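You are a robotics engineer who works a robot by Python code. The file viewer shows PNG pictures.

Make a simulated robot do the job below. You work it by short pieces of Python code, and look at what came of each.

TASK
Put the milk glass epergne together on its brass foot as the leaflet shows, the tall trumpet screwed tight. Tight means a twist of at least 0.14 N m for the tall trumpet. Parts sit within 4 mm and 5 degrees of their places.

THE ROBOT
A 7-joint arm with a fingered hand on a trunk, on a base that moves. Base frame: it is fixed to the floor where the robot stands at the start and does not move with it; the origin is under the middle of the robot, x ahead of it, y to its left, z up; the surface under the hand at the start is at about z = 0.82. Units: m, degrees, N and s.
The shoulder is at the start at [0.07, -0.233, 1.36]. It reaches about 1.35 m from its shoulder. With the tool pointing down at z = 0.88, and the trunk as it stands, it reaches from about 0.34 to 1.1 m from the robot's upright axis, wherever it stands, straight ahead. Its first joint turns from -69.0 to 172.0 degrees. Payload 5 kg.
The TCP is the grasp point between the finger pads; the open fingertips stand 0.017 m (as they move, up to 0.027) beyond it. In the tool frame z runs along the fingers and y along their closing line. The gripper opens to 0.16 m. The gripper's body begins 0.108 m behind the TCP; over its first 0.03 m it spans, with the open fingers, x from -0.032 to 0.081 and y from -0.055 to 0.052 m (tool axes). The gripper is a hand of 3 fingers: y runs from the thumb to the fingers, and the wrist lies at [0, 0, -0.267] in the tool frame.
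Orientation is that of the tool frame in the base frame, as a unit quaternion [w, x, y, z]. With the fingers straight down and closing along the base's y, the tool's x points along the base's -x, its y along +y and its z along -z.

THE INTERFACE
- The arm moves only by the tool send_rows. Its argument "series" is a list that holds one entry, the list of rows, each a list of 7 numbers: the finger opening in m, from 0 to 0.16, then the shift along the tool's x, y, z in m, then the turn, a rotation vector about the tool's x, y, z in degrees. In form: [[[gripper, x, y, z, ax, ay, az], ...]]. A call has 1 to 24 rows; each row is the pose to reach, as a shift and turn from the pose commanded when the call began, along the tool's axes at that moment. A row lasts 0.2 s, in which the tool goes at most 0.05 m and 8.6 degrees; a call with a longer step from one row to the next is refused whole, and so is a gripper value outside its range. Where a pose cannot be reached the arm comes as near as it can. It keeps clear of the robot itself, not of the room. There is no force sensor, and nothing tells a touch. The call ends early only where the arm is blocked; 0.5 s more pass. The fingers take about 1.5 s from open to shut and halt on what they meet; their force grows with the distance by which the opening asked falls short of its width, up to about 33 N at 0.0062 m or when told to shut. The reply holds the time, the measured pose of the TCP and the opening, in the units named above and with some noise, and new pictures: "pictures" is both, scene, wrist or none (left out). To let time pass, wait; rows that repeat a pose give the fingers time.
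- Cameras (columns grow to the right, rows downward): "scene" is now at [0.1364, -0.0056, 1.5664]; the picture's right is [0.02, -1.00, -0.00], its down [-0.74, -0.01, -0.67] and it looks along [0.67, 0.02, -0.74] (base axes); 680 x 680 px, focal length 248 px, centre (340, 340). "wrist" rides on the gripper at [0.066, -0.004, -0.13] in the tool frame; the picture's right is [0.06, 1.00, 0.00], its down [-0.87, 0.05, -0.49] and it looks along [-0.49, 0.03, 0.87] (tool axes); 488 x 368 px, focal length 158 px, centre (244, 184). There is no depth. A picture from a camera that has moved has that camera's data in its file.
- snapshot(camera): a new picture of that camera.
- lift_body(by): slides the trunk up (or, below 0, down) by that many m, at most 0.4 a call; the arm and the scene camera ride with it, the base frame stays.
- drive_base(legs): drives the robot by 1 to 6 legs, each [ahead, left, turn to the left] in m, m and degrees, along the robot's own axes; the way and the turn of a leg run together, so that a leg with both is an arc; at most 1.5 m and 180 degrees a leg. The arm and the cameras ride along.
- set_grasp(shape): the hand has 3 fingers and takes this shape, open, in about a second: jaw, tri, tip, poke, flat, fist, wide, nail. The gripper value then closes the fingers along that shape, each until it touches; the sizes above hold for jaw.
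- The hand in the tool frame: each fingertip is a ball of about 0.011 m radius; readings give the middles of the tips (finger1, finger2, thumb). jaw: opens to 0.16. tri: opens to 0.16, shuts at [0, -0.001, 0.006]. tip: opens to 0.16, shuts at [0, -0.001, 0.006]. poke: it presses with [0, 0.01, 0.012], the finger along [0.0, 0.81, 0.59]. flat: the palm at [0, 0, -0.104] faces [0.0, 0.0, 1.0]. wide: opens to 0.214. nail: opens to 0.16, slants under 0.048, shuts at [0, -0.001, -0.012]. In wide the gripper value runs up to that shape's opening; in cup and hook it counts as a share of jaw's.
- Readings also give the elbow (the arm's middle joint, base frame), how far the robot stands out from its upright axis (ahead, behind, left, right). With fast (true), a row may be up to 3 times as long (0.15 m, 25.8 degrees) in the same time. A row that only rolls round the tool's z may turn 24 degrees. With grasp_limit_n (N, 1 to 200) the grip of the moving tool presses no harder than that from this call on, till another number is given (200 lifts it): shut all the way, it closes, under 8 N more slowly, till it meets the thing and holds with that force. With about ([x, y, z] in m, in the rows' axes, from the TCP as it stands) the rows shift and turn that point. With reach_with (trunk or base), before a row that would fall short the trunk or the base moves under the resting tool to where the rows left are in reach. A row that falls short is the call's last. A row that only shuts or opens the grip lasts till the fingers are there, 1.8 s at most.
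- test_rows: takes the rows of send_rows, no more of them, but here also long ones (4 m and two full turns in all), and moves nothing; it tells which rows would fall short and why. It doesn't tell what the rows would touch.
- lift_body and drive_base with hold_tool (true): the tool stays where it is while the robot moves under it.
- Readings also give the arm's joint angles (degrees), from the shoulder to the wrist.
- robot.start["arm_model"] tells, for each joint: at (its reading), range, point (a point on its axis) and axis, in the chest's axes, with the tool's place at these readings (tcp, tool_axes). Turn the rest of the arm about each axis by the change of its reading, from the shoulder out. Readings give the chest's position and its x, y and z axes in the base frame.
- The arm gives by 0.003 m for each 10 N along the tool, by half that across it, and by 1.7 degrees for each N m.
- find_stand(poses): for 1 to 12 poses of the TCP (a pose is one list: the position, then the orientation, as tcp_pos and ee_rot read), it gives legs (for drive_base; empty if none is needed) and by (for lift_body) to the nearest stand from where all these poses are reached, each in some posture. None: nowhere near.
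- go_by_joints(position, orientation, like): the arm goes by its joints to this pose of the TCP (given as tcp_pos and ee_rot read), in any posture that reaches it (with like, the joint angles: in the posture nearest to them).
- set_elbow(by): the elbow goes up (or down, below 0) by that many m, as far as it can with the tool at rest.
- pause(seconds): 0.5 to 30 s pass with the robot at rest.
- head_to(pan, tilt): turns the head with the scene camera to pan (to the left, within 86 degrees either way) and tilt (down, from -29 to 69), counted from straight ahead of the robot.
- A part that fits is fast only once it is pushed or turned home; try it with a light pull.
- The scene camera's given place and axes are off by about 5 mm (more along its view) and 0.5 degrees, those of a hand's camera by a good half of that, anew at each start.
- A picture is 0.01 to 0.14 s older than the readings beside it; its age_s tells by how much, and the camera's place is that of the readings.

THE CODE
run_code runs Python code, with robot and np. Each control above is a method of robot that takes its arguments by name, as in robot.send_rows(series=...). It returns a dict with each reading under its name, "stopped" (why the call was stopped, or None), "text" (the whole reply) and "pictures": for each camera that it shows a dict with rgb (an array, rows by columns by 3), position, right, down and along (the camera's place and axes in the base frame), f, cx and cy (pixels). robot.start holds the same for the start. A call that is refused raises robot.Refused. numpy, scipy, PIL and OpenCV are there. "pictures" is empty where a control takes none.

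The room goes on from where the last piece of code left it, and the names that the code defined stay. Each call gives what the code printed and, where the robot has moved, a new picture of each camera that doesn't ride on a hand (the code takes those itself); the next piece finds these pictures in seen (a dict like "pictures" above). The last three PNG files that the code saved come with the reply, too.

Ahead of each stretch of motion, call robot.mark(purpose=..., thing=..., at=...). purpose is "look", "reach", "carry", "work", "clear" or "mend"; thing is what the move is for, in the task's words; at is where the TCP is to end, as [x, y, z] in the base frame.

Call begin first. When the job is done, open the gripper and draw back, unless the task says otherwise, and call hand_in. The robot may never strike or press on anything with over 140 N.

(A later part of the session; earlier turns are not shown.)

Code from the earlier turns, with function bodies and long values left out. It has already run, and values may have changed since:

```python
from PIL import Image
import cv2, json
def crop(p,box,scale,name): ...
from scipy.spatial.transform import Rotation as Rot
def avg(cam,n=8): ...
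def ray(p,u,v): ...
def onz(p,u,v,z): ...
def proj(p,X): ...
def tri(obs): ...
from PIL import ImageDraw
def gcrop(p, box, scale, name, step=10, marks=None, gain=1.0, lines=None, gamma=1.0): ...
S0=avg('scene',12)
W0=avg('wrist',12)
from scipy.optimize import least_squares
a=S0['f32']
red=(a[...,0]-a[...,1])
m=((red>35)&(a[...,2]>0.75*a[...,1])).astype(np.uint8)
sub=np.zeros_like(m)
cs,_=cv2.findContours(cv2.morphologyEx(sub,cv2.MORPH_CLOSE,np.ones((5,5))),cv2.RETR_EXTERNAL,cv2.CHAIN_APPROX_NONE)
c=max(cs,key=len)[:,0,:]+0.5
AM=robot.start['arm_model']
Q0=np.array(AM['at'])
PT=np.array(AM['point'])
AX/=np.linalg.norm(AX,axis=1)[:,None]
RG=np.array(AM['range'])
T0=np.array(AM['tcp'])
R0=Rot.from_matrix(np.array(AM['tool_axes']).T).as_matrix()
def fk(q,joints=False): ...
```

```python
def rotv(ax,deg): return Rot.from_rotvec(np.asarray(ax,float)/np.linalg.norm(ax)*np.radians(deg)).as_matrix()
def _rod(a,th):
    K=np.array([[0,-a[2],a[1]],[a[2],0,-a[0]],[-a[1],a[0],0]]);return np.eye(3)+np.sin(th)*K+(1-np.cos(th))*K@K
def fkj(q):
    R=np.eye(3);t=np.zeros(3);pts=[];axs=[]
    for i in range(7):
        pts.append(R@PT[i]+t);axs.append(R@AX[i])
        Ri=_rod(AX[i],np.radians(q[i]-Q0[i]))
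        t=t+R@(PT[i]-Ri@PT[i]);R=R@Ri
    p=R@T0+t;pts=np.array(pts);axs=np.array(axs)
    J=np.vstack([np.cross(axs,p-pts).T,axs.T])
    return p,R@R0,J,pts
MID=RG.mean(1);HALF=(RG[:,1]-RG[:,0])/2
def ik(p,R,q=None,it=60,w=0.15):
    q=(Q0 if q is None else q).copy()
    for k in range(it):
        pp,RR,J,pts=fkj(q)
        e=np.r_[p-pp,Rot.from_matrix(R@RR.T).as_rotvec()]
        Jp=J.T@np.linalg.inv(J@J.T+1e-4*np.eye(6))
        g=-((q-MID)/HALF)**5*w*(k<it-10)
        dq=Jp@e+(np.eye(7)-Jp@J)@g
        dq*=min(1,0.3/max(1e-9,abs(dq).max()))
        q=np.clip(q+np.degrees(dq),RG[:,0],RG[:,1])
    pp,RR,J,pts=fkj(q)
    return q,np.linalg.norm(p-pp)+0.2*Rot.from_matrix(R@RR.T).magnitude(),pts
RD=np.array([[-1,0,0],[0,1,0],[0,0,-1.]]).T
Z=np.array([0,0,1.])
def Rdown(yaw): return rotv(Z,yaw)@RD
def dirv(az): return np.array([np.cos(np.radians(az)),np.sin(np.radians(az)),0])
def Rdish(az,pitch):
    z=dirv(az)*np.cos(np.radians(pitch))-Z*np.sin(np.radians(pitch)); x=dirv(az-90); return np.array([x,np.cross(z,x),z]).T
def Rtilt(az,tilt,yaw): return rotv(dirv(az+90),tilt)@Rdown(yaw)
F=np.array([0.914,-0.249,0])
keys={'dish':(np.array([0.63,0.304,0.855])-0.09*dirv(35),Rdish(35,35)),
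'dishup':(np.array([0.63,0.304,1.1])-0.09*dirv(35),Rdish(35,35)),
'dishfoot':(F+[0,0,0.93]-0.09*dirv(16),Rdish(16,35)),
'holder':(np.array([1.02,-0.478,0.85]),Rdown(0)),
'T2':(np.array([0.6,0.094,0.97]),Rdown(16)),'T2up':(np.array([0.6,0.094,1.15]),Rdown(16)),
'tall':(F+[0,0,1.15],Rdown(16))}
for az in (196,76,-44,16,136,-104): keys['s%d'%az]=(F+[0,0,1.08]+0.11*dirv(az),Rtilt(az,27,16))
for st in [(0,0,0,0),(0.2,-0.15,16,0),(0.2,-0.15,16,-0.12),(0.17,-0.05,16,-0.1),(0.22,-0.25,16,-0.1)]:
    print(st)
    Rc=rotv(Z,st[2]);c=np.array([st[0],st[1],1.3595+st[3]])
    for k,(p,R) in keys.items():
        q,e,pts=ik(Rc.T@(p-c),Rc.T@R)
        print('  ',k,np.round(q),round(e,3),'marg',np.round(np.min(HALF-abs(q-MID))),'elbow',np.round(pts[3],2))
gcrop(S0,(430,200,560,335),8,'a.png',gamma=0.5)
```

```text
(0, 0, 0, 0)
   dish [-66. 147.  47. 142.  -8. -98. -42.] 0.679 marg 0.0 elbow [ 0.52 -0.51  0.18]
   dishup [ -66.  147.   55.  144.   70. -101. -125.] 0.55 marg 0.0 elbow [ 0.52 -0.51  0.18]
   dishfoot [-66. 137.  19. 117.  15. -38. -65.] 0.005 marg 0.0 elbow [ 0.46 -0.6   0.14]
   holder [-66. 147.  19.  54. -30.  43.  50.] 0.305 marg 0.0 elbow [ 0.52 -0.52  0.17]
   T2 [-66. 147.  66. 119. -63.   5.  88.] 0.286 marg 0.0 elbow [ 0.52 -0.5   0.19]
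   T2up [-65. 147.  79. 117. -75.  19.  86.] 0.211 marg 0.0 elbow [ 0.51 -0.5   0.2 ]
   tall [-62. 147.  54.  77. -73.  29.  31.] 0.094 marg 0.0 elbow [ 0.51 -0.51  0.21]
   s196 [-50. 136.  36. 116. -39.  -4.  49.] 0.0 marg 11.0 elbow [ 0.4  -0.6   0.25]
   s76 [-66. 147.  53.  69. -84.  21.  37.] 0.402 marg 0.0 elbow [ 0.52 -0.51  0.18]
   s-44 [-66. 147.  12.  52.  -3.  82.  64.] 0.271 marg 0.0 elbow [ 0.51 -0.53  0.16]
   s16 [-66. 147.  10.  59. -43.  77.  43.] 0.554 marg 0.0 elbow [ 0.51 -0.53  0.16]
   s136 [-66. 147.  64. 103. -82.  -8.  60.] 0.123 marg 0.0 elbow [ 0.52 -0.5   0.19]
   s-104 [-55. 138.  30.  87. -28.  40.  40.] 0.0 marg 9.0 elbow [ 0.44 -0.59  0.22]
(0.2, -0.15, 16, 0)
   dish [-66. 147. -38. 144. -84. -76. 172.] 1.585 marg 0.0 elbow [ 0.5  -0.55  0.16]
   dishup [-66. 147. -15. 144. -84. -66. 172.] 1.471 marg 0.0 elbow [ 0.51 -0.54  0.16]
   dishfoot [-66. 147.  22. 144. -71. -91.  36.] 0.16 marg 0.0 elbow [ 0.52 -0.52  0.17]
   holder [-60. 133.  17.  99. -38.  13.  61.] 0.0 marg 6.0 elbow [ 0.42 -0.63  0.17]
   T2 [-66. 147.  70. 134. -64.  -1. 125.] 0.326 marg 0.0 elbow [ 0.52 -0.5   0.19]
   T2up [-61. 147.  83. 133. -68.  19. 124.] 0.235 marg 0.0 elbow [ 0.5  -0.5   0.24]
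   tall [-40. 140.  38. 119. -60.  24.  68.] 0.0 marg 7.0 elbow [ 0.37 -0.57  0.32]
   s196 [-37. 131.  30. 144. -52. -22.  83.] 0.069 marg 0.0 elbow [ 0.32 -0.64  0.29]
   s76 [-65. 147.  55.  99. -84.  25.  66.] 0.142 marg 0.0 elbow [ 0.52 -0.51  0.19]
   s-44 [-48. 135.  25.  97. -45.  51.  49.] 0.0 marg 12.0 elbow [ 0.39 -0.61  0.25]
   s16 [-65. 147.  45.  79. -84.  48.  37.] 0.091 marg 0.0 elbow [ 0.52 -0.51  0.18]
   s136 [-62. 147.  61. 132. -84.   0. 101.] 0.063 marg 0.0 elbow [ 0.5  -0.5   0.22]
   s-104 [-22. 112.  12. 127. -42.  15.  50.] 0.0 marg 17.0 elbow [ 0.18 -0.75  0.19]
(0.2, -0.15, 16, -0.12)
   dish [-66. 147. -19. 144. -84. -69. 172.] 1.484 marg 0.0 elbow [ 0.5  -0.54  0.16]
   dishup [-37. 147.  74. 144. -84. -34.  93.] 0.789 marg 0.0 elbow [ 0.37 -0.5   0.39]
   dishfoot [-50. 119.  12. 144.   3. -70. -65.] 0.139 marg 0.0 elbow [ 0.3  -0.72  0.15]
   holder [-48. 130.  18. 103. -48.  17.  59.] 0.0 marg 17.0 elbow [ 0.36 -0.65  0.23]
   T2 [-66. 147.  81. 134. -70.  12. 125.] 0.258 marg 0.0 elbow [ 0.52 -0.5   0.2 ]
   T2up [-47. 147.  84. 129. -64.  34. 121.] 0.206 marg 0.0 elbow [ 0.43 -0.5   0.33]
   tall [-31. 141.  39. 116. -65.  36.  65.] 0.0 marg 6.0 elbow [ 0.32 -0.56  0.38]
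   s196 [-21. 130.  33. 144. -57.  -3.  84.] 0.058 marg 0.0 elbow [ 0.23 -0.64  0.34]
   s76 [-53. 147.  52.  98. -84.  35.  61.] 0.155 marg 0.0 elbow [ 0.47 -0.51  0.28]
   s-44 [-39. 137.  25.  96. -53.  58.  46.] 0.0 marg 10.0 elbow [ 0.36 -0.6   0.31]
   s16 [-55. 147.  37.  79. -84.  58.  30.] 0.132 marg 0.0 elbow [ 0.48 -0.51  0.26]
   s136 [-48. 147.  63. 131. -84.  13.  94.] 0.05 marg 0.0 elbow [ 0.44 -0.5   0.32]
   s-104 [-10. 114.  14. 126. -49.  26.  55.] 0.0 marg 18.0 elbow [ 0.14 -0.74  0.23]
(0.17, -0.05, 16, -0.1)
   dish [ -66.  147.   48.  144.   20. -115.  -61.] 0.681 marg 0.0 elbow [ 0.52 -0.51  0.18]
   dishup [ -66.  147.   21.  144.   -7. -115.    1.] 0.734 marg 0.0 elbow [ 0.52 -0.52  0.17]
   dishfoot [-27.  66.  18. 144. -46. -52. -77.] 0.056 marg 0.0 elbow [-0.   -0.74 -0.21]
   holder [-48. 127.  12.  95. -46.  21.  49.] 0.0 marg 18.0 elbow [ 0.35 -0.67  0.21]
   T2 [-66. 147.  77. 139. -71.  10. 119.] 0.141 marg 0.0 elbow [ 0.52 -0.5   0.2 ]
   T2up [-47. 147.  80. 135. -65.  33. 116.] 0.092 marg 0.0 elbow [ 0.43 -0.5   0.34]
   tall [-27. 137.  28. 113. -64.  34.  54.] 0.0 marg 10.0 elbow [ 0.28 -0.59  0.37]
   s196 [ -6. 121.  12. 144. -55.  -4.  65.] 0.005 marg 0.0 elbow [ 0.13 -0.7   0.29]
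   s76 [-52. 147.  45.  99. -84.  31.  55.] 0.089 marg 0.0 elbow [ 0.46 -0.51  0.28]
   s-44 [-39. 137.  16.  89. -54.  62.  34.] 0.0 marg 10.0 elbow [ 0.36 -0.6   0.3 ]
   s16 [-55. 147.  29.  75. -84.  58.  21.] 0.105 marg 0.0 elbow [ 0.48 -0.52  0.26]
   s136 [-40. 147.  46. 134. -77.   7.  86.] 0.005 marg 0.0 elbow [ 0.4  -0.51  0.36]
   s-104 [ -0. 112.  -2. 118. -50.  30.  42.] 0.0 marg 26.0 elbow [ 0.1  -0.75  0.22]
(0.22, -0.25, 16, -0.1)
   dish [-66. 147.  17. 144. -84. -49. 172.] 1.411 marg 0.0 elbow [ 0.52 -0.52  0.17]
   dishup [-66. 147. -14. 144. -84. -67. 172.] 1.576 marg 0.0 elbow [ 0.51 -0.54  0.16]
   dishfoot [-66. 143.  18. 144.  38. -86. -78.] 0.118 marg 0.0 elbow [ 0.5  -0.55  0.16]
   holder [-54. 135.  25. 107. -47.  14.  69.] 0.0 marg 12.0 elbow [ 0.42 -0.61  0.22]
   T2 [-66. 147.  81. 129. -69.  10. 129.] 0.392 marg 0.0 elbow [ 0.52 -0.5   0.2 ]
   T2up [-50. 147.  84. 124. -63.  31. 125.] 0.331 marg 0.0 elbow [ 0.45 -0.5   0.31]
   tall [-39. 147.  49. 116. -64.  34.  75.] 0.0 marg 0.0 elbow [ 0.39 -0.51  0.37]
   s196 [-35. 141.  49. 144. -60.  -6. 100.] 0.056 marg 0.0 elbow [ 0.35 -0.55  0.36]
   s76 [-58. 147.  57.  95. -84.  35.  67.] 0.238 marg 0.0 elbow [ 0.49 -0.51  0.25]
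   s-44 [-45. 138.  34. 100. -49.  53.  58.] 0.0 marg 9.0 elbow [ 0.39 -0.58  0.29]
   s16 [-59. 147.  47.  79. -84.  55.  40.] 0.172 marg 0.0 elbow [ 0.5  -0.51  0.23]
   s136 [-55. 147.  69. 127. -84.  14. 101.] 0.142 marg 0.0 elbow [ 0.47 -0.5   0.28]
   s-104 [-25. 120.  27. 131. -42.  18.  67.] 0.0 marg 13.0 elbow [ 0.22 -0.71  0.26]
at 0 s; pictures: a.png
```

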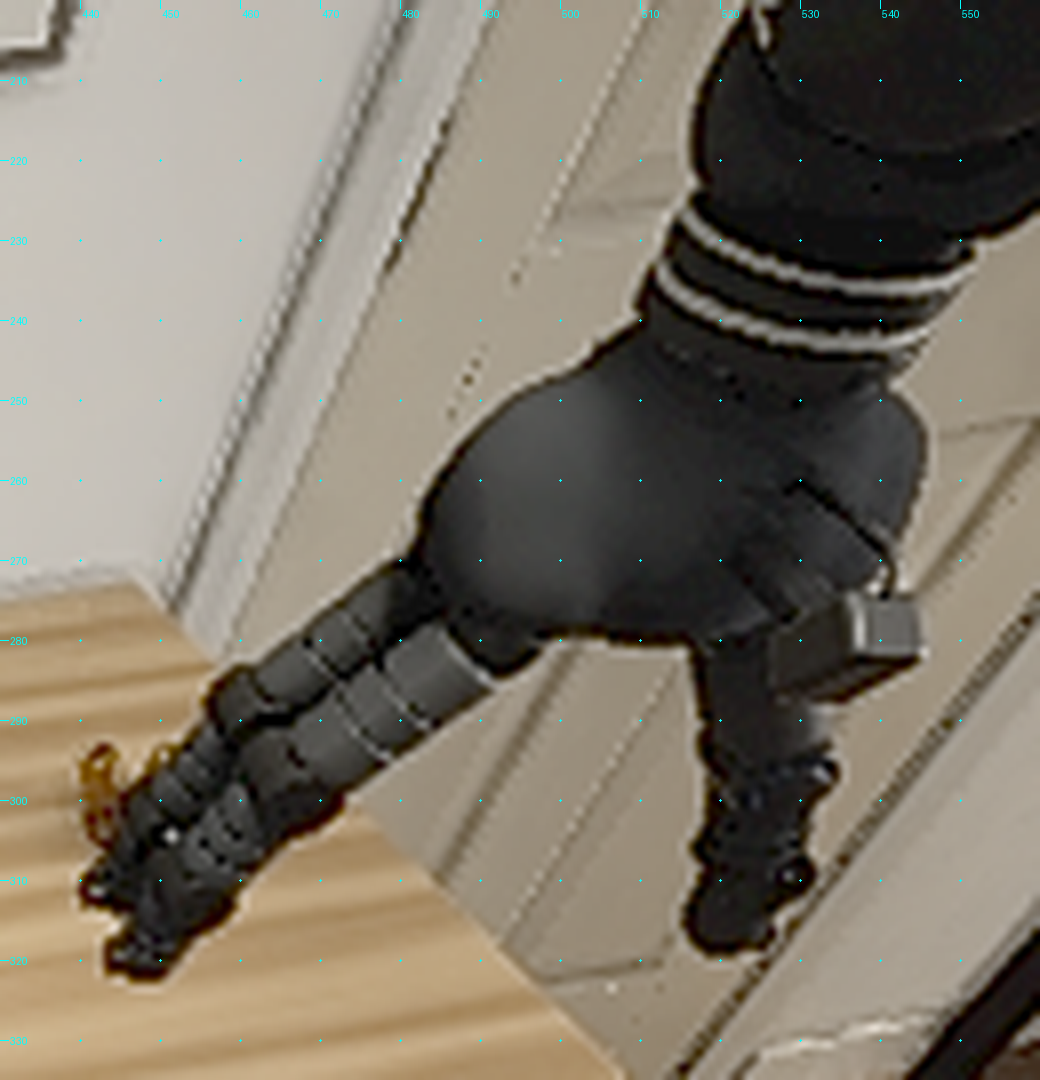

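```python
def ik2(p,R,q0,wm=0.02,wq=0.0):
    def f(x):
        q=MID+HALF*x
        pp,RR,J,pts=fkj(q)
        return np.r_[10*(pp-p),3*Rot.from_matrix(RR@R.T).as_rotvec(),wm*x**3*np.abs(x),wq*(q-q0)/57]
    def jac(x):
        q=MID+HALF*x
        pp,RR,J,pts=fkj(q)
        Jx=J*np.radians(HALF)
        return np.vstack([10*Jx[:3],3*Jx[3:],np.diag(wm*4*np.abs(x)**3),np.diag(wq*HALF/57)])
    r=least_squares(f,np.clip((q0-MID)/HALF,-.999,.999),jac,bounds=(-1,1),max_nfev=60)
    q=MID+HALF*r.x
    return q,np.linalg.norm(r.fun[:6])/10,fkj(q)[3]
rng=np.random.default_rng(0)
seeds=[Q0,np.array([20,30,0,90,0,0,0.]),np.array([60,40,-60,90,0,60,0.]),np.array([40,20,60,90,-30,-60,0.]),np.array([90,50,-90,90,-40,60,0.]),np.array([30,60,-30,110,-60,40,40.])]
def best(p,R,st):
    Rc=rotv(Z,st[2]);c=np.array([st[0],st[1],1.3595+st[3]])
    out=[]
    for s in seeds:
        q,e,pts=ik2(Rc.T@(p-c),Rc.T@R,s)
        out.append((e>0.002,-np.min(HALF-abs(q-MID)),e,q,pts[3]))
    out.sort(key=lambda o:o[:3]);return out[0]
import time;t0=time.time()
for st in [(0,0,0,0),(0.2,-0.15,16,0),(0.17,-0.05,16,-0.1),(0.12,0.1,16,0),(0.12,0.1,0,0)]:
    print(st)
    for k,(p,R) in keys.items():
        o=best(p,R,st)
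        print('  ',k,np.round(o[3]),round(o[2],3),'marg',np.round(-o[1]),'elbow',np.round(o[4],2))
print(time.time()-t0)
```

```text
(0, 0, 0, 0)
   dish [  60.   16. -113.  122.   27.  -75. -117.] 0.0 marg 22.0 elbow [ 0.54 -0.35 -0.28]
   dishup [ 118.   -7. -114.  134.  -65.  -51.   17.] 0.0 marg 10.0 elbow [ 0.56 -0.12  0.25]
   dishfoot [ 43.  62. -62. 117. -22. -39. -94.] 0.0 marg 27.0 elbow [ 0.28 -0.71 -0.19]
   holder [ 59.  15.  16.  34. -58. -97. -53.] 0.0 marg 18.0 elbow [ 0.55 -0.38 -0.24]
   T2 [ 109.   10. -116.  114.  -61.    8.   86.] 0.0 marg 23.0 elbow [ 0.6  -0.29  0.17]
   T2up [ 126.   11. -113.  115.  -61.   25.   87.] 0.0 marg 23.0 elbow [ 0.53 -0.3   0.32]
   tall [ 120.   25. -130.   77.  -70.   32.   32.] 0.0 marg 14.0 elbow [ 0.53 -0.44  0.24]
   s196 [ 107.   55. -107.  114.  -63.  -11.   41.] 0.0 marg 21.0 elbow [ 0.4  -0.67  0.09]
   s76 [ 111.   -5. -147.   55.  -82.   40.   28.] 0.0 marg 0.0 elbow [ 0.6  -0.15  0.17]
   s-44 [ 104.   15. -147.   37.  -76.   73.    1.] 0.038 marg 0.0 elbow [ 0.6  -0.36  0.11]
   s16 [ 105.    2. -147.   38.  -84.   55.    7.] 0.083 marg 0.0 elbow [ 0.62 -0.23  0.12]
   s136 [ 121.   19. -130.  104.  -70.   -1.   62.] 0.0 marg 14.0 elbow [ 0.54 -0.38  0.26]
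   s-104 [ 105.   52. -110.   82.  -62.   29.   21.] 0.0 marg 22.0 elbow [ 0.43 -0.64  0.09]
(0.2, -0.15, 16, 0)
   dish [  50.    4. -102.  121.  -31. -105.  -60.] 0.0 marg 10.0 elbow [ 0.49 -0.23 -0.37]
   dishup [  52.    0.  -87.  135.   -0. -115. -104.] 0.023 marg 0.0 elbow [ 0.51 -0.2  -0.34]
   dishfoot [-66. 137.   1. 144.  45. -66. -83.] 0.035 marg 0.0 elbow [ 0.46 -0.61  0.14]
   holder [  94.   64. -115.   96.  -69.   -0.   48.] 0.0 marg 15.0 elbow [ 0.34 -0.72  0.01]
   T2 [ 109.    3. -113.  127.  -61.    3.  121.] 0.0 marg 17.0 elbow [ 0.6  -0.22  0.18]
   T2up [ 127.    8. -105.  129.  -59.   22.  123.] 0.0 marg 15.0 elbow [ 0.52 -0.26  0.33]
   tall [ 131.   46. -128.  118.  -71.   21.   66.] 0.0 marg 13.0 elbow [ 0.39 -0.61  0.26]
   s196 [-29. 147.  11. 144. -29. -16.  78.] 0.029 marg 0.0 elbow [ 0.33 -0.52  0.4 ]
   s76 [ 124.   11. -141.   99.  -73.   35.   69.] 0.0 marg 6.0 elbow [ 0.54 -0.31  0.29]
   s-44 [-49. 134.  28.  97. -49.  50.  47.] 0.0 marg 13.0 elbow [ 0.39 -0.62  0.24]
   s16 [ 119.   21. -145.   80.  -75.   54.   40.] 0.0 marg 2.0 elbow [ 0.54 -0.41  0.24]
   s136 [ 130.   17. -134.  132.  -70.    3.  101.] 0.0 marg 12.0 elbow [ 0.5  -0.37  0.33]
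   s-104 [100.  83. -95. 126. -66.  11.  46.] 0.0 marg 18.0 elbow [ 0.17 -0.78  0.02]
(0.17, -0.05, 16, -0.1)
   dish [  42.   14.  -88.  138.  -31. -109.  -76.] 0.0 marg 6.0 elbow [ 0.44 -0.33 -0.41]
   dishup [ 159.  -23. -107.  144.  -60.  -22.   60.] 0.018 marg 0.0 elbow [0.26 0.03 0.47]
   dishfoot [ -2.  98. -34. 144.   1. -47. -84.] 0.028 marg 0.0 elbow [ 0.1  -0.79  0.06]
   holder [-49. 126.  14.  94. -47.  20.  49.] 0.0 marg 17.0 elbow [ 0.35 -0.67  0.2 ]
   T2 [ 120.   16. -112.  137.  -60.   11.  119.] 0.0 marg 7.0 elbow [ 0.54 -0.35  0.27]
   T2up [ 136.   22. -103.  134.  -61.   34.  116.] 0.0 marg 10.0 elbow [ 0.44 -0.4   0.38]
   tall [-28. 136.  30. 113. -66.  33.  54.] 0.0 marg 11.0 elbow [ 0.29 -0.6   0.36]
   s196 [ -4. 131.   2. 144. -41.  -4.  65.] 0.002 marg 0.0 elbow [ 0.13 -0.65  0.37]
   s76 [ 134.   17. -147.  101.  -76.   38.   57.] 0.0 marg 0.0 elbow [ 0.48 -0.37  0.36]
   s-44 [-40. 135.  19.  88. -59.  61.  32.] 0.0 marg 12.0 elbow [ 0.36 -0.61  0.29]
   s16 [-53. 147.  37.  82. -84.  49.  30.] 0.038 marg 0.0 elbow [ 0.47 -0.51  0.27]
   s136 [ 142.   31. -137.  134.  -74.    8.   87.] 0.0 marg 10.0 elbow [ 0.39 -0.49  0.38]
   s-104 [ -0. 113.  -3. 119. -49.  30.  42.] 0.0 marg 25.0 elbow [ 0.1  -0.74  0.22]
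(0.12, 0.1, 16, 0)
   dish [  56.   29. -108.  140.  -56. -102.  -31.] 0.0 marg 4.0 elbow [ 0.49 -0.47 -0.29]
   dishup [ 130.  -23. -121.  144.  -80.  -32.   65.] 0.112 marg 0.0 elbow [0.47 0.02 0.31]
   dishfoot [ -28.   36.   37.  130.  -52.  -34. -113.] 0.0 marg 14.0 elbow [-0.12 -0.58 -0.4 ]
   holder [  91.   68. -113.   67.  -69.    9.   17.] 0.0 marg 15.0 elbow [ 0.31 -0.73 -0.01]
   T2 [ 110.   34. -121.  142.  -65.   -4.  102.] 0.0 marg 2.0 elbow [ 0.52 -0.52  0.15]
   T2up [-45. 144.  60. 144. -61.  21. 104.] 0.0 marg 0.0 elbow [ 0.41 -0.53  0.33]
   tall [-29. 129.  15. 106. -61.  27.  39.] 0.0 marg 18.0 elbow [ 0.27 -0.65  0.31]
   s196 [ 19. 108. -28. 133. -51.  -9.  37.] 0.0 marg 11.0 elbow [ 0.04 -0.77  0.16]
   s76 [ 125.   32. -147.   97.  -80.   22.   48.] 0.0 marg 0.0 elbow [ 0.48 -0.5   0.26]
   s-44 [-50. 136.   7.  73. -50.  68.  20.] 0.0 marg 11.0 elbow [ 0.4  -0.61  0.23]
   s16 [-62. 147.  27.  67. -84.  49.  12.] 0.016 marg 0.0 elbow [ 0.51 -0.52  0.2 ]
   s136 [-39. 136.  26. 132. -68.  -9.  71.] 0.0 marg 11.0 elbow [ 0.36 -0.6   0.3 ]
   s-104 [ -3. 110. -15. 103. -45.  34.  24.] 0.0 marg 37.0 elbow [ 0.11 -0.76  0.19]
(0.12, 0.1, 0, 0)
   dish [  68.   12. -118.  136.  -58.  -93.  -24.] 0.0 marg 8.0 elbow [ 0.57 -0.31 -0.22]
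   dishup [  37.   10.  -73.  144.   -0. -110. -131.] 0.066 marg 0.0 elbow [ 0.41 -0.29 -0.44]
   dishfoot [ 18.  78. -45. 127. -12. -32. -99.] 0.0 marg 17.0 elbow [ 0.14 -0.77 -0.12]
   holder [  91.   44. -117.   57.  -68.   15.   16.] 0.0 marg 16.0 elbow [ 0.49 -0.59 -0.01]
   T2 [ 110.   18. -117.  134.  -62.   -0.   96.] 0.0 marg 10.0 elbow [ 0.58 -0.37  0.17]
   T2up [ 128.   22. -110.  136.  -61.   21.   97.] 0.0 marg 8.0 elbow [ 0.49 -0.4   0.32]
   tall [ 126.   41. -131.   97.  -72.   25.   34.] 0.0 marg 12.0 elbow [ 0.44 -0.57  0.25]
   s196 [ 108.   73. -105.  127.  -66.  -11.   36.] 0.0 marg 17.0 elbow [ 0.26 -0.75  0.06]
   s76 [ 121.   10. -143.   87.  -75.   28.   44.] 0.0 marg 4.0 elbow [ 0.56 -0.31  0.26]
   s-44 [ 110.   26. -147.   51.  -83.   67.   -8.] 0.0 marg 0.0 elbow [ 0.56 -0.46  0.15]
   s16 [-66. 147.  53.  77. -82.  32.  22.] 0.108 marg 0.0 elbow [ 0.52 -0.51  0.18]
   s136 [ 126.   32. -133.  123.  -72.   -8.   67.] 0.0 marg 12.0 elbow [ 0.48 -0.5   0.27]
   s-104 [-43. 125.  21.  98. -34.  38.  30.] 0.0 marg 22.0 elbow [ 0.32 -0.68  0.23]
12.406112670898438
at 0 s; pictures: none, as the robot has not moved
```

```python
import os;print(os.cpu_count())
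SB=np.array([105,25,-112,105,-62,10,60.])
def margB(p,R,st,seed=SB,free7=True):
    Rc=rotv(Z,st[2]);c=np.array([st[0],st[1],1.3595+st[3]])
    q,e,pts=ik2(Rc.T@(p-c),Rc.T@R,seed)
    m=np.min((HALF-abs(q-MID))[:6])
    return (m if e<0.002 else -e*100),q
nT=np.array([0.9606,0.2781,0]);tT=np.array([-0.2781,0.9606,0])
SD=np.array([55,30,-95,120,0,-60,-100.])
t0=time.time();res=[]
for a_ in (0.03,0.10,0.17):
  for b_ in (-0.35,-0.2,-0.05):
    for h in (0,16,32):
      for dz in (0,0.15):
        xy=a_*nT+b_*tT;st=(xy[0],xy[1],h,dz)
        ms=[margB(*keys[k],st,SD)[0] for k in('dish','dishup','dishfoot')]+[margB(*keys[k],st)[0] for k in('holder','T2','T2up','tall','s196','s76','s-44')]
        res.append((min(ms),a_,b_,h,dz,np.round(ms)))
res.sort(key=lambda r:-r[0])
for r in res[:25]:print(r)
print(time.time()-t0)
```

```text
2
(np.float64(9.393930996158943), 0.1, -0.2, 0, 0.15, array([14., 17., 22., 21., 13., 14., 19., 14.,  9., 20.]))
(np.float64(7.869151927160203), 0.1, -0.05, 0, 0.15, array([18., 11., 26., 21., 21., 19., 17., 19.,  8., 14.]))
(np.float64(7.10282229208957), 0.1, -0.35, 16, 0.15, array([11., 12., 17., 22., 13., 14., 19.,  7.,  9., 21.]))
(np.float64(6.695110512345309), 0.1, -0.2, 16, 0.15, array([19., 10., 17., 22., 21., 21., 15.,  7.,  8., 17.]))
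(np.float64(5.9650856009961615), 0.1, -0.2, 0, 0, array([16.,  6., 10., 18., 13., 18., 18., 10.,  8., 18.]))
(np.float64(5.437858550141385), 0.03, -0.2, 16, 0.15, array([21., 17., 23., 22., 21., 23., 16., 15.,  5., 17.]))
(np.float64(5.332769677277184), 0.03, -0.35, 32, 0.15, array([25., 13., 17., 23., 21., 22., 14.,  8.,  5., 18.]))
(np.float64(5.185947381155728), 0.03, -0.05, 16, 0.15, array([17., 11., 27., 22., 21., 19., 13., 20.,  5., 11.]))
(np.float64(4.968049289506041), 0.03, -0.2, 0, 0.15, array([18., 19., 28., 20., 13., 14., 19., 23.,  5., 18.]))
(np.float64(4.778692713852962), 0.03, -0.35, 16, 0.15, array([14., 16., 24., 22., 14., 15., 18., 15.,  5., 21.]))
(np.float64(4.582950941285418), 0.03, -0.2, 32, 0.15, array([25., 12., 19., 24., 20., 20., 10.,  8.,  5., 13.]))
(np.float64(3.6238856860278474), 0.1, -0.05, 0, 0, array([18.,  4., 14., 17., 19., 18., 15., 15.,  5.,  6.]))
(np.float64(3.3450669492177383), 0.03, -0.05, 32, 0.15, array([20.,  4., 24., 24., 18., 10.,  4., 14.,  3.,  8.]))
(np.float64(3.0460345179053405), 0.1, -0.05, 16, 0.15, array([ 3.,  6., 22., 22., 19., 11., 12., 12.,  6., 13.]))
(np.float64(1.940059619674571), 0.17, -0.05, 16, 0.15, array([13.,  2., 17., 23., 12.,  3., 10.,  5.,  7., 12.]))
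(np.float64(1.9136016037069226), 0.1, -0.35, 16, 0, array([14.,  3.,  4., 17., 14., 17., 17.,  2.,  7., 19.]))
(np.float64(1.2702122345374391), 0.03, -0.2, 0, 0, array([18., 12., 17., 18., 14., 17., 18., 19.,  1., 13.]))
(np.float64(1.0102693441656925), 0.03, -0.2, 16, 0, array([23.,  6., 10., 17., 23., 24., 14., 10.,  1., 14.]))
(np.float64(0.7996012664027603), 0.03, -0.35, 16, 0, array([16.,  9., 11., 18., 15., 17., 17., 11.,  1., 19.]))
(np.float64(0.5271422370157381), 0.1, -0.2, 32, 0.15, array([17.,  4., 14., 25., 20., 13.,  8.,  1.,  6., 12.]))
(np.float64(0.11970119414843339), 0.03, -0.35, 32, 0, array([18.,  3.,  5., 15., 22., 23., 11.,  3.,  0., 13.]))
(np.float64(9.573568604537286e-10), 0.1, -0.35, 0, 0.15, array([ 3.,  3., 24., 21.,  0.,  0., 21., 15.,  0., 23.]))
(np.float64(5.90091531194048e-10), 0.03, -0.05, 16, 0, array([18.,  3., 15., 16., 20., 18., 10., 13.,  0.,  0.]))
(np.float64(3.271338755439501e-10), 0.03, -0.2, 32, 0, array([17.,  0.,  5., 14., 21., 19.,  5.,  3.,  0.,  6.]))
(np.float64(1.5830892152735032e-11), 0.1, -0.05, 32, 0.15, array([14.,  0., 20., 26., 12.,  2.,  0.,  8.,  3.,  5.]))
22.807966232299805
at 0 s; pictures: none, as the robot has not moved
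```

```python
def state(n=6):
    rs=[robot.snapshot(camera='wrist') for i in range(n)]
    return rs
r=robot.snapshot(camera='wrist');print(r.keys());print(r['text'])
robot.mark(purpose='reach',thing='dish',at=[0.75,-0.51,1.147])
r=robot.drive_base(legs=[[0.152,-0.164,0]])
print(r['text'])
S1=avg('scene',10);W1=avg('wrist',10)
print({k:v for k,v in S1.items() if k not in('rgb','f32')})
gcrop(W1,(0,0,488,368),2.5,'a.png',step=0)
gcrop(S1,(130,230,450,480),4,'b.png',step=0)
```

```text
dict_keys(['stopped', 'text', 'taken', 'pictures'])
taken
t: 2.2
tcp_pos: [0.7538, -0.5144, 1.1456]
ee_rot: [-0.002, 0.001, 1.0, 0.002]
width: 0.1601
shape: jaw
fingertips: [[0.0158, 0.0905, 0.0061], [-0.0141, 0.0903, 0.0057], [0.0005, -0.0922, 0.0053]]
joint angles: [-30.6, 135.9, 28.6, 127.0, -57.1, 23.3, 67.6]
elbow: [0.4607, -0.7777, 1.6998]
trunk travel left (down, up): [-0.75, 0.19]
robot x, y, heading: [0.1553, -0.161, -0.3]
stands out: [0.662, 0.28, 0.28, 0.719]
chest position: [0.1576, -0.1695, 1.3587]
chest axes: [[1.0, -0.0013, -0.004], [0.0013, 1.0, 0.0053], [0.004, -0.0053, 1.0]]
head pan, tilt: [1.1, 47.9]
{'position': array([ 0.2891, -0.1686,  1.5663]), 'right': array([ 0.0178, -0.9998, -0.0054]), 'down': array([-0.7444, -0.0097, -0.6677]), 'along': array([ 0.6675,  0.0159, -0.7444]), 'f': 247.9, 'cx': 340.0, 'cy': 340.0, 'age_s': 0.047}
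at 2 s; pictures: scene, a.png, b.png
```

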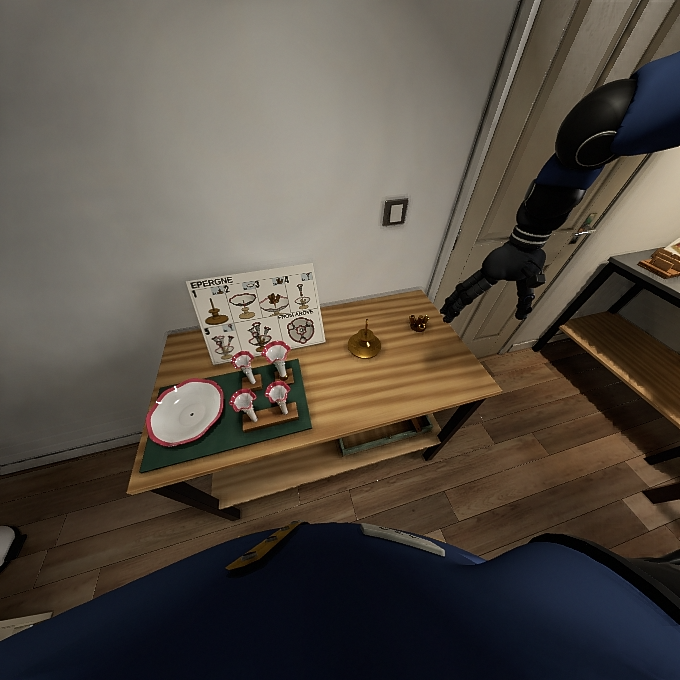

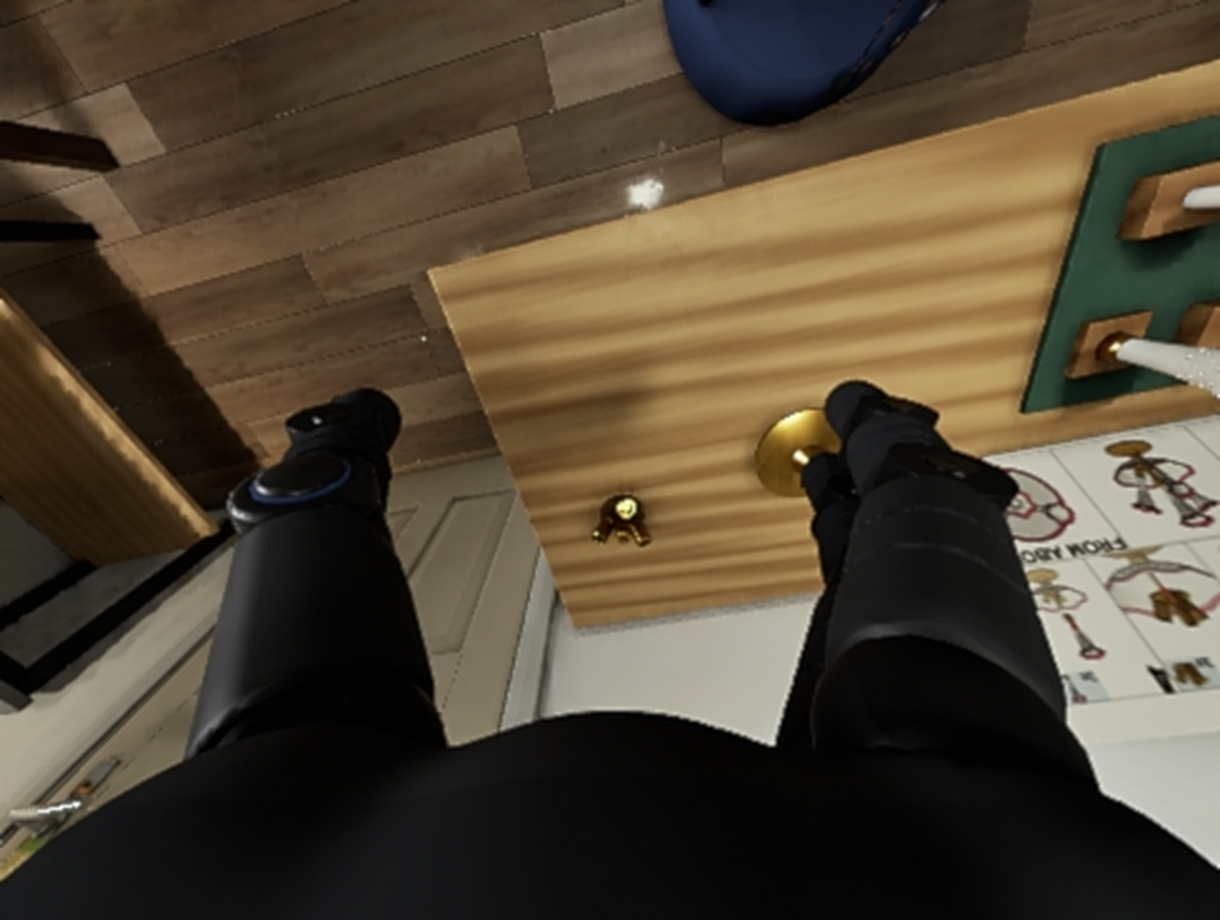

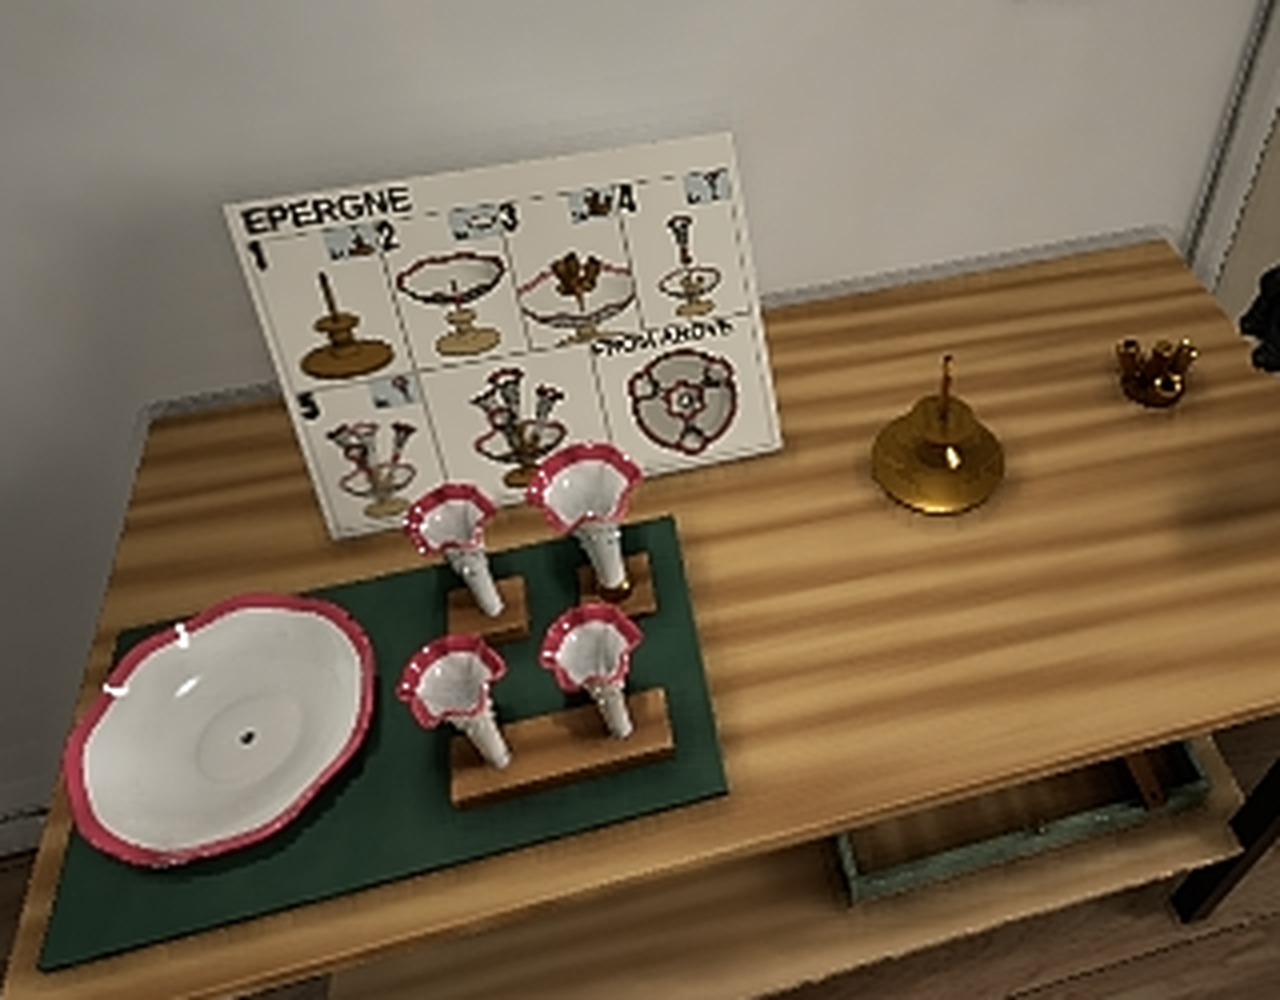

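```python
ps=[robot.snapshot(camera='wrist')['pictures']['wrist'] for i in range(6)]
for p in ps: print(p['position'],p['along'],p['right'],p['age_s'])
print(np.std([p['rgb'].astype(float) for p in ps],0).mean())
ps=[robot.snapshot(camera='scene')['pictures']['scene'] for i in range(4)]
for p in ps: print(p['position'],p['along'],p['right'],p['age_s'])
print(np.std([p['rgb'].astype(float) for p in ps],0).mean())
gcrop(W1,(225,185,275,230),20,'a.png',gamma=0.6)
gcrop(S1,(400,305,440,340),25,'b.png',gamma=0.6)
gcrop(S1,(180,255,335,370),8,'c.png',step=0)
```

```text
[ 0.6854 -0.519   1.2746] [ 0.4896  0.0336 -0.8713] [-0.0611  0.9982  0.0042] 0.034
[ 0.6854 -0.519   1.2746] [ 0.4896  0.0336 -0.8713] [-0.0611  0.9982  0.0042] 0.034
[ 0.6854 -0.519   1.2746] [ 0.4896  0.0336 -0.8713] [-0.0611  0.9982  0.0042] 0.034
[ 0.6854 -0.519   1.2746] [ 0.4896  0.0336 -0.8713] [-0.0611  0.9982  0.0042] 0.034
[ 0.6854 -0.519   1.2746] [ 0.4896  0.0336 -0.8713] [-0.0611  0.9982  0.0042] 0.034
[ 0.6854 -0.519   1.2746] [ 0.4896  0.0336 -0.8713] [-0.0611  0.9982  0.0042] 0.034
3.497984537859055
[ 0.2891 -0.1686  1.5663] [ 0.6675  0.0159 -0.7444] [ 0.0178 -0.9998 -0.0054] 0.047
[ 0.2891 -0.1686  1.5663] [ 0.6675  0.0159 -0.7444] [ 0.0178 -0.9998 -0.0054] 0.047
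[ 0.2891 -0.1686  1.5663] [ 0.6675  0.0159 -0.7444] [ 0.0178 -0.9998 -0.0054] 0.047
[ 0.2891 -0.1686  1.5663] [ 0.6675  0.0159 -0.7444] [ 0.0178 -0.9998 -0.0054] 0.047
0.6144700034469014
at 2 s; pictures: a.png, b.png, c.png
```

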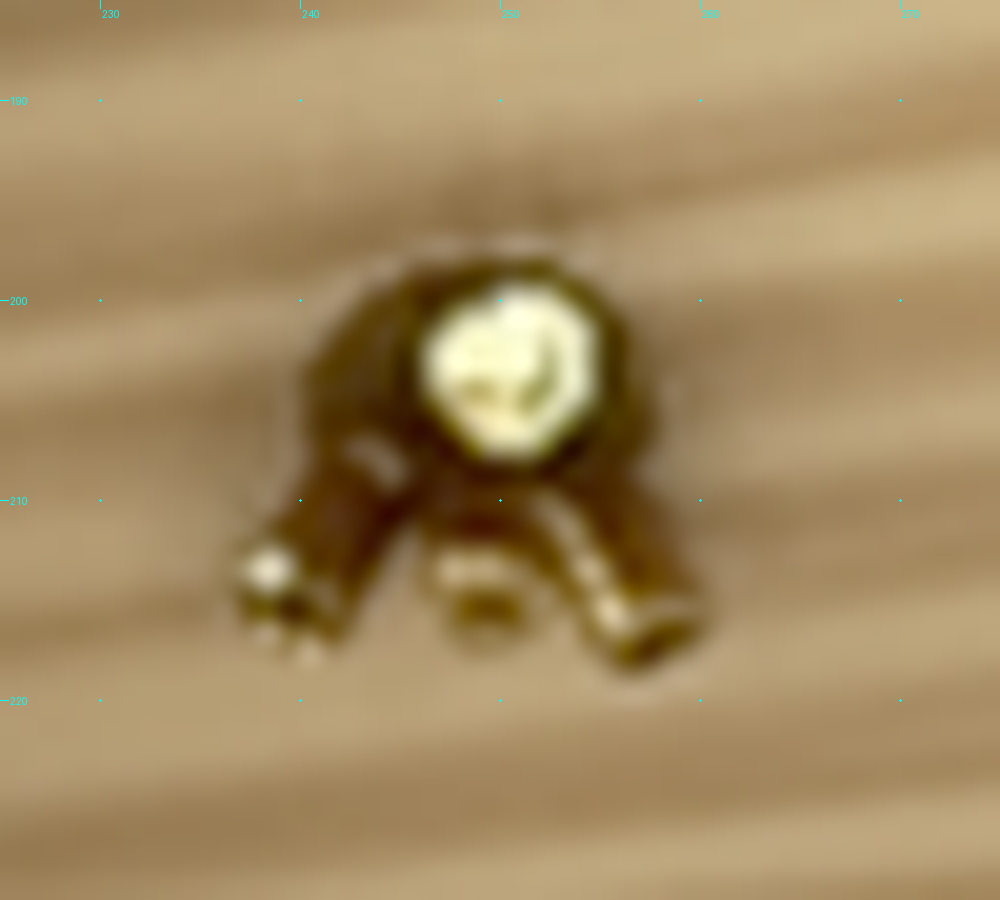

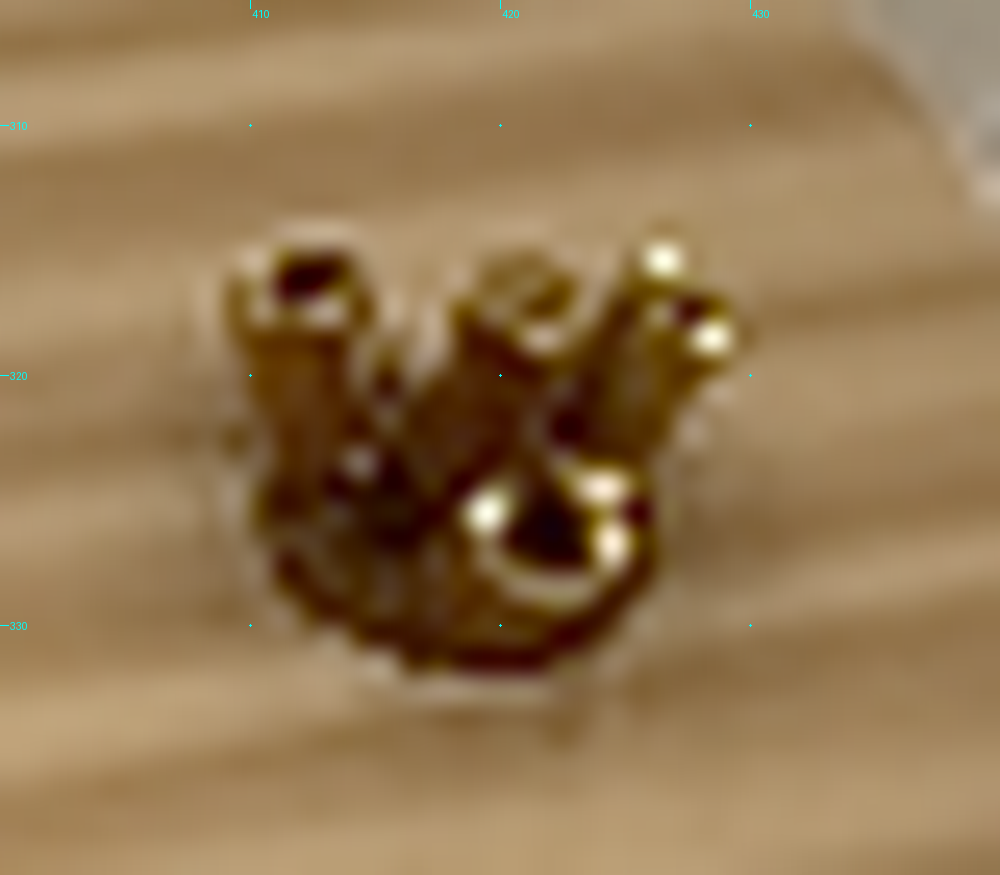

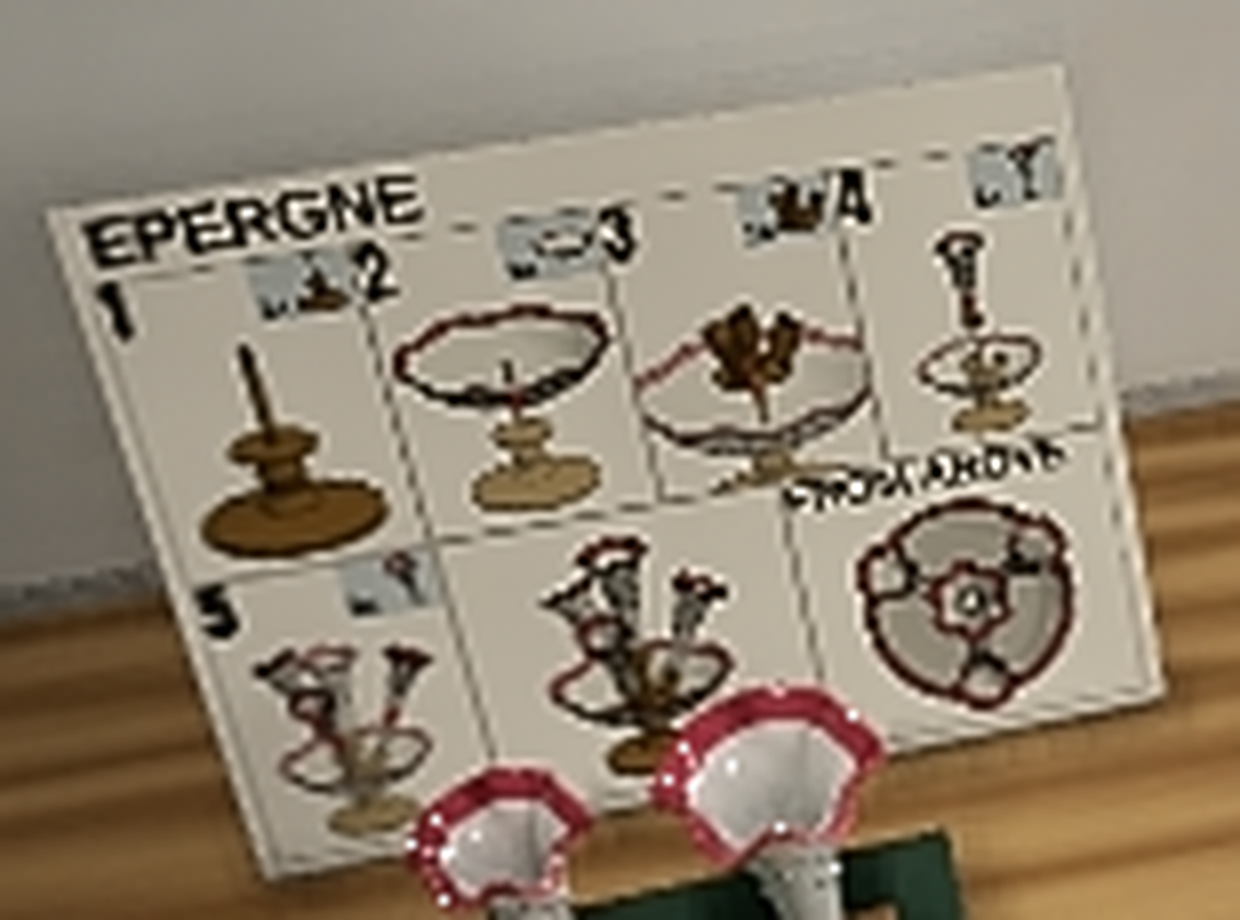

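```python
def q2R(q): return Rot.from_quat([q[1],q[2],q[3],q[0]]).as_matrix()
def R2q(R):
    q=Rot.from_matrix(R).as_quat();return [float(q[3]),float(q[0]),float(q[1]),float(q[2])]
last=r
def chest(r): return np.array(r['chest position']),np.array(r['chest axes']).T
def ikw(p,R,seed,r=None,**k):
    c,Rc=chest(r or last);return ik2(Rc.T@(np.asarray(p)-c),Rc.T@R,np.array(seed,float),**k)
def fkw(q,r=None):
    c,Rc=chest(r or last);p,R,J,pts=fkj(np.array(q,float));return c+Rc@p,Rc@R,c+pts@Rc.T
print(fkw(last['joint angles'])[:2])
for nm,(u0,v0,u1,v1) in dict(TL=(249.7,256.8,186.2,281.1),TR=(357.9,242.7,313,263.2),BR=(365.5,316,325.7,341.8),BL=(267,335,213.3,365.2)).items():
    print(nm,tri([(S0,u0,v0),(S1,u1,v1)]))
qa=np.array(last['joint angles'])
for tgt,Rt in [((0.66,-0.02,1.17),Rdown(16)),((0.66,-0.02,1.17),Rdown(60)),((0.6,0.1,1.15),Rdish(40,65))]:
    qb,e,_=ikw(tgt,Rt,SB);print(np.round(qb),e)
    for s in np.linspace(0,1,9):
        p,R,pts=fkw(qa+(qb-qa)*s);print('   ',np.round(p,3),np.round(R[:,2],2),'elbow',np.round(pts[3],2))
```

```text
(array([ 0.7496, -0.5091,  1.1494]), array([[-1.    ,  0.0011,  0.0003],
       [ 0.0011,  1.    , -0.0018],
       [-0.0003, -0.0018, -1.    ]]))
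TL (array([0.95  , 0.3377, 1.104 ]), [array([-0.1, -0.1]), array([0.1, 0.1])])
TR (array([ 1.0773, -0.0561,  1.0943]), [array([0. , 0.1]), array([-0. , -0.1])])
BR (array([ 0.9323, -0.0972,  0.8374]), [array([-0., -0.]), array([0., 0.])])
BL (array([0.8148, 0.3058, 0.8361]), [array([-0.,  0.]), array([-0., -0.])])
[ 129.    6. -107.  121.  -59.   26.  101.] 3.591874702723326e-06
    [ 0.75  -0.509  1.149] [ 0. -0. -1.] elbow [ 0.46 -0.77  1.7 ]
    [ 0.731 -0.614  1.176] [ 0.13  0.18 -0.97] elbow [ 0.31 -0.88  1.63]
    [ 0.722 -0.621  1.151] [ 0.23  0.42 -0.88] elbow [ 0.24 -0.94  1.49]
    [ 0.748 -0.532  1.128] [ 0.24  0.65 -0.72] elbow [ 0.27 -0.96  1.34]
    [ 0.776 -0.377  1.146] [ 0.11  0.81 -0.57] elbow [ 0.4  -0.92  1.25]
    [ 0.762 -0.204  1.193] [-0.1   0.83 -0.55] elbow [ 0.56 -0.84  1.25]
    [ 0.704 -0.066  1.221] [-0.26  0.68 -0.68] elbow [ 0.68 -0.72  1.36]
    [ 0.651 -0.001  1.202] [-0.24  0.39 -0.89] elbow [ 0.73 -0.58  1.53]
    [ 0.66 -0.02  1.17] [-0.  0. -1.] elbow [ 0.67 -0.42  1.7 ]
[ 129.    6. -107.  121.  -59.   26.   57.] 3.372336144448612e-06
    [ 0.75  -0.509  1.149] [ 0. -0. -1.] elbow [ 0.46 -0.77  1.7 ]
    [ 0.731 -0.614  1.176] [ 0.13  0.18 -0.97] elbow [ 0.31 -0.88  1.63]
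    [ 0.722 -0.621  1.151] [ 0.23  0.42 -0.88] elbow [ 0.24 -0.94  1.49]
    [ 0.748 -0.532  1.128] [ 0.24  0.65 -0.72] elbow [ 0.27 -0.96  1.34]
    [ 0.776 -0.376  1.147] [ 0.11  0.81 -0.57] elbow [ 0.4  -0.92  1.25]
    [ 0.762 -0.204  1.194] [-0.1   0.83 -0.55] elbow [ 0.56 -0.84  1.25]
    [ 0.704 -0.066  1.221] [-0.26  0.68 -0.68] elbow [ 0.68 -0.72  1.36]
    [ 0.65  -0.     1.202] [-0.24  0.39 -0.89] elbow [ 0.73 -0.58  1.53]
    [ 0.66 -0.02  1.17] [-0.  0. -1.] elbow [ 0.67 -0.42  1.7 ]
[ 128.   -5. -100.  130.  -59.   -5.    8.] 1.0684889551596098e-05
    [ 0.75  -0.509  1.149] [ 0. -0. -1.] elbow [ 0.46 -0.77  1.7 ]
    [ 0.739 -0.612  1.173] [ 0.19  0.16 -0.97] elbow [ 0.31 -0.89  1.62]
    [ 0.741 -0.611  1.146] [ 0.32  0.38 -0.87] elbow [ 0.24 -0.95  1.47]
    [ 0.778 -0.507  1.129] [ 0.37  0.6  -0.71] elbow [ 0.29 -0.95  1.31]
    [ 0.808 -0.33   1.163] [ 0.29  0.77 -0.57] elbow [ 0.43 -0.9   1.21]
    [ 0.78  -0.132  1.228] [ 0.13  0.84 -0.53] elbow [ 0.6  -0.79  1.23]
    [0.692 0.028 1.26 ] [ 0.    0.77 -0.64] elbow [ 0.72 -0.65  1.36]
    [0.606 0.109 1.222] [ 0.06  0.56 -0.82] elbow [ 0.75 -0.49  1.53]
    [0.6  0.1  1.15] [ 0.32  0.27 -0.91] elbow [ 0.67 -0.31  1.69]
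at 2 s; pictures: none, as the robot has not moved
```

```python
from scipy.spatial.transform import Slerp
from scipy.interpolate import PchipInterpolator
LOG=[]
class C: pass
cmd=C(); cmd.p=np.array(last['tcp_pos']); cmd.R=q2R(last['ee_rot']); cmd.g=0.16
def meas(r=None):
    r=r or last;return np.array(r['tcp_pos']),q2R(r['ee_rot'])
def sync():
    cmd.p,cmd.R=meas()
def plan(wps,step=0.04,astep=7.0,ease=True,nmin=1,p0=None,R0_=None,g0=None):
    """wps: list of (p,R,g). smooth path from the commanded pose through them"""
    P=[cmd.p if p0 is None else p0]+[np.asarray(w[0],float) for w in wps]
    Rs=[cmd.R if R0_ is None else R0_]+[w[1] for w in wps]
    G=[cmd.g if g0 is None else g0]+[w[2] for w in wps]
    L=[0]
    for i in range(1,len(P)):
        L.append(L[-1]+max(np.linalg.norm(P[i]-P[i-1])/step,np.degrees(Rot.from_matrix(Rs[i-1].T@Rs[i]).magnitude())/astep,1e-3))
    L=np.array(L);P=np.array(P)
    fp=PchipInterpolator(L,P) if len(P)>2 else (lambda s:P[0]+(P[1]-P[0])*s/L[1])
    sl=Slerp(L,Rot.from_matrix(np.array(Rs)))
    n=max(nmin,int(np.ceil(L[-1]+(1.5 if ease and L[-1]>2 else 0))))
    while True:
        w=np.ones(n)
        if ease and n>3: w[0]=0.6;w[-1]=0.35;w[-2]=0.75
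        s=np.minimum(np.cumsum(w)/w.sum()*L[-1],L[-1])
        out=[(np.array(fp(x)),sl(x).as_matrix(),float(np.interp(x,L,G))) for x in s]
        pp=[(P[0],Rs[0])]+[o[:2] for o in out]
        ok=all(np.linalg.norm(pp[i+1][0]-pp[i][0])<=min(0.049,step*1.2) and np.degrees(Rot.from_matrix(pp[i][1].T@pp[i+1][1]).magnitude())<=max(8.4,astep*1.02) for i in range(n))
        if ok: return out
        n+=1
def torows(poses,p0=None,R0_=None):
    p0=cmd.p if p0 is None else p0;R0_=cmd.R if R0_ is None else R0_
    return [[float(np.clip(g,0,0.16))]+[float(x) for x in R0_.T@(p-p0)]+[float(x) for x in np.degrees(Rot.from_matrix(R0_.T@R).as_rotvec())] for p,R,g in poses]
def brief(r):
    p,R=meas(r)
    print('t',r['t'],'stopped',r['stopped'],'tcp',p,'err mm',np.round((p-cmd.p)*1000,1),'rot err',np.round(np.degrees(Rot.from_matrix(R@cmd.R.T).as_rotvec()),2),'w',r['width'],'q',r['joint angles'],'trunk',r['trunk travel left (down, up)'])
def send(poses,**k):
    global last
    for i in range(0,len(poses),24):
        ch=poses[i:i+24]
        r=robot.send_rows(series=[torows(ch)],**k);last=r;LOG.append(r)
        cmd.p,cmd.R,cmd.g=ch[-1][0].copy(),ch[-1][1].copy(),ch[-1][2]
        brief(r)
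        if r['stopped']:
            print(r['text']);sync();break
    return r
def test(poses):
    if len(poses)>24:
        idx=np.unique(np.round(np.linspace(0,len(poses)-1,24)).astype(int));poses=[poses[i] for i in idx]
    t=robot.test_rows(series=[torows(poses)]);print(t['text']);return t
pl=plan([((0.66,-0.02,1.17),Rdown(50),0.1)]);print(len(pl));test(pl)
pl=plan([((0.62,-0.1,1.15),Rdown(50),0.1),((0.5,0.2,0.95),Rdish(35,40),0.03)]);print(len(pl));test(pl);
```

```text
15
would fall short: row 8, 9, 10, 11, 12, 13, 14, 15 (row 8: joint 1, 2, 5 at its end (1 is at the shoulder); short by 0.008 m and 1.0 degrees; another posture of the arm reaches the last pose; with reach_with the robot looks for a place from which the rows are in reach)
fingertips at the last pose, as now bent (base frame): [[0.578, 0.029, 1.164], [0.597, 0.052, 1.164], [0.727, -0.077, 1.166]]
25
would fall short: row 8, 9, 10, 11, 12, 13, 14, 15, 16, 17, 18, 19, 20, 21, 22, 23, 24 (row 8: joint 1, 2, 5 at its end (1 is at the shoulder); short by 0.039 m and 5.0 degrees; another posture of the arm reaches the last pose; with reach_with the robot looks for a place from which the rows are in reach)
fingertips at the last pose, as now bent (base frame): [[0.463, 0.159, 0.877], [0.445, 0.184, 0.877], [0.549, 0.238, 1.017]]
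at 2 s; pictures: scene
```

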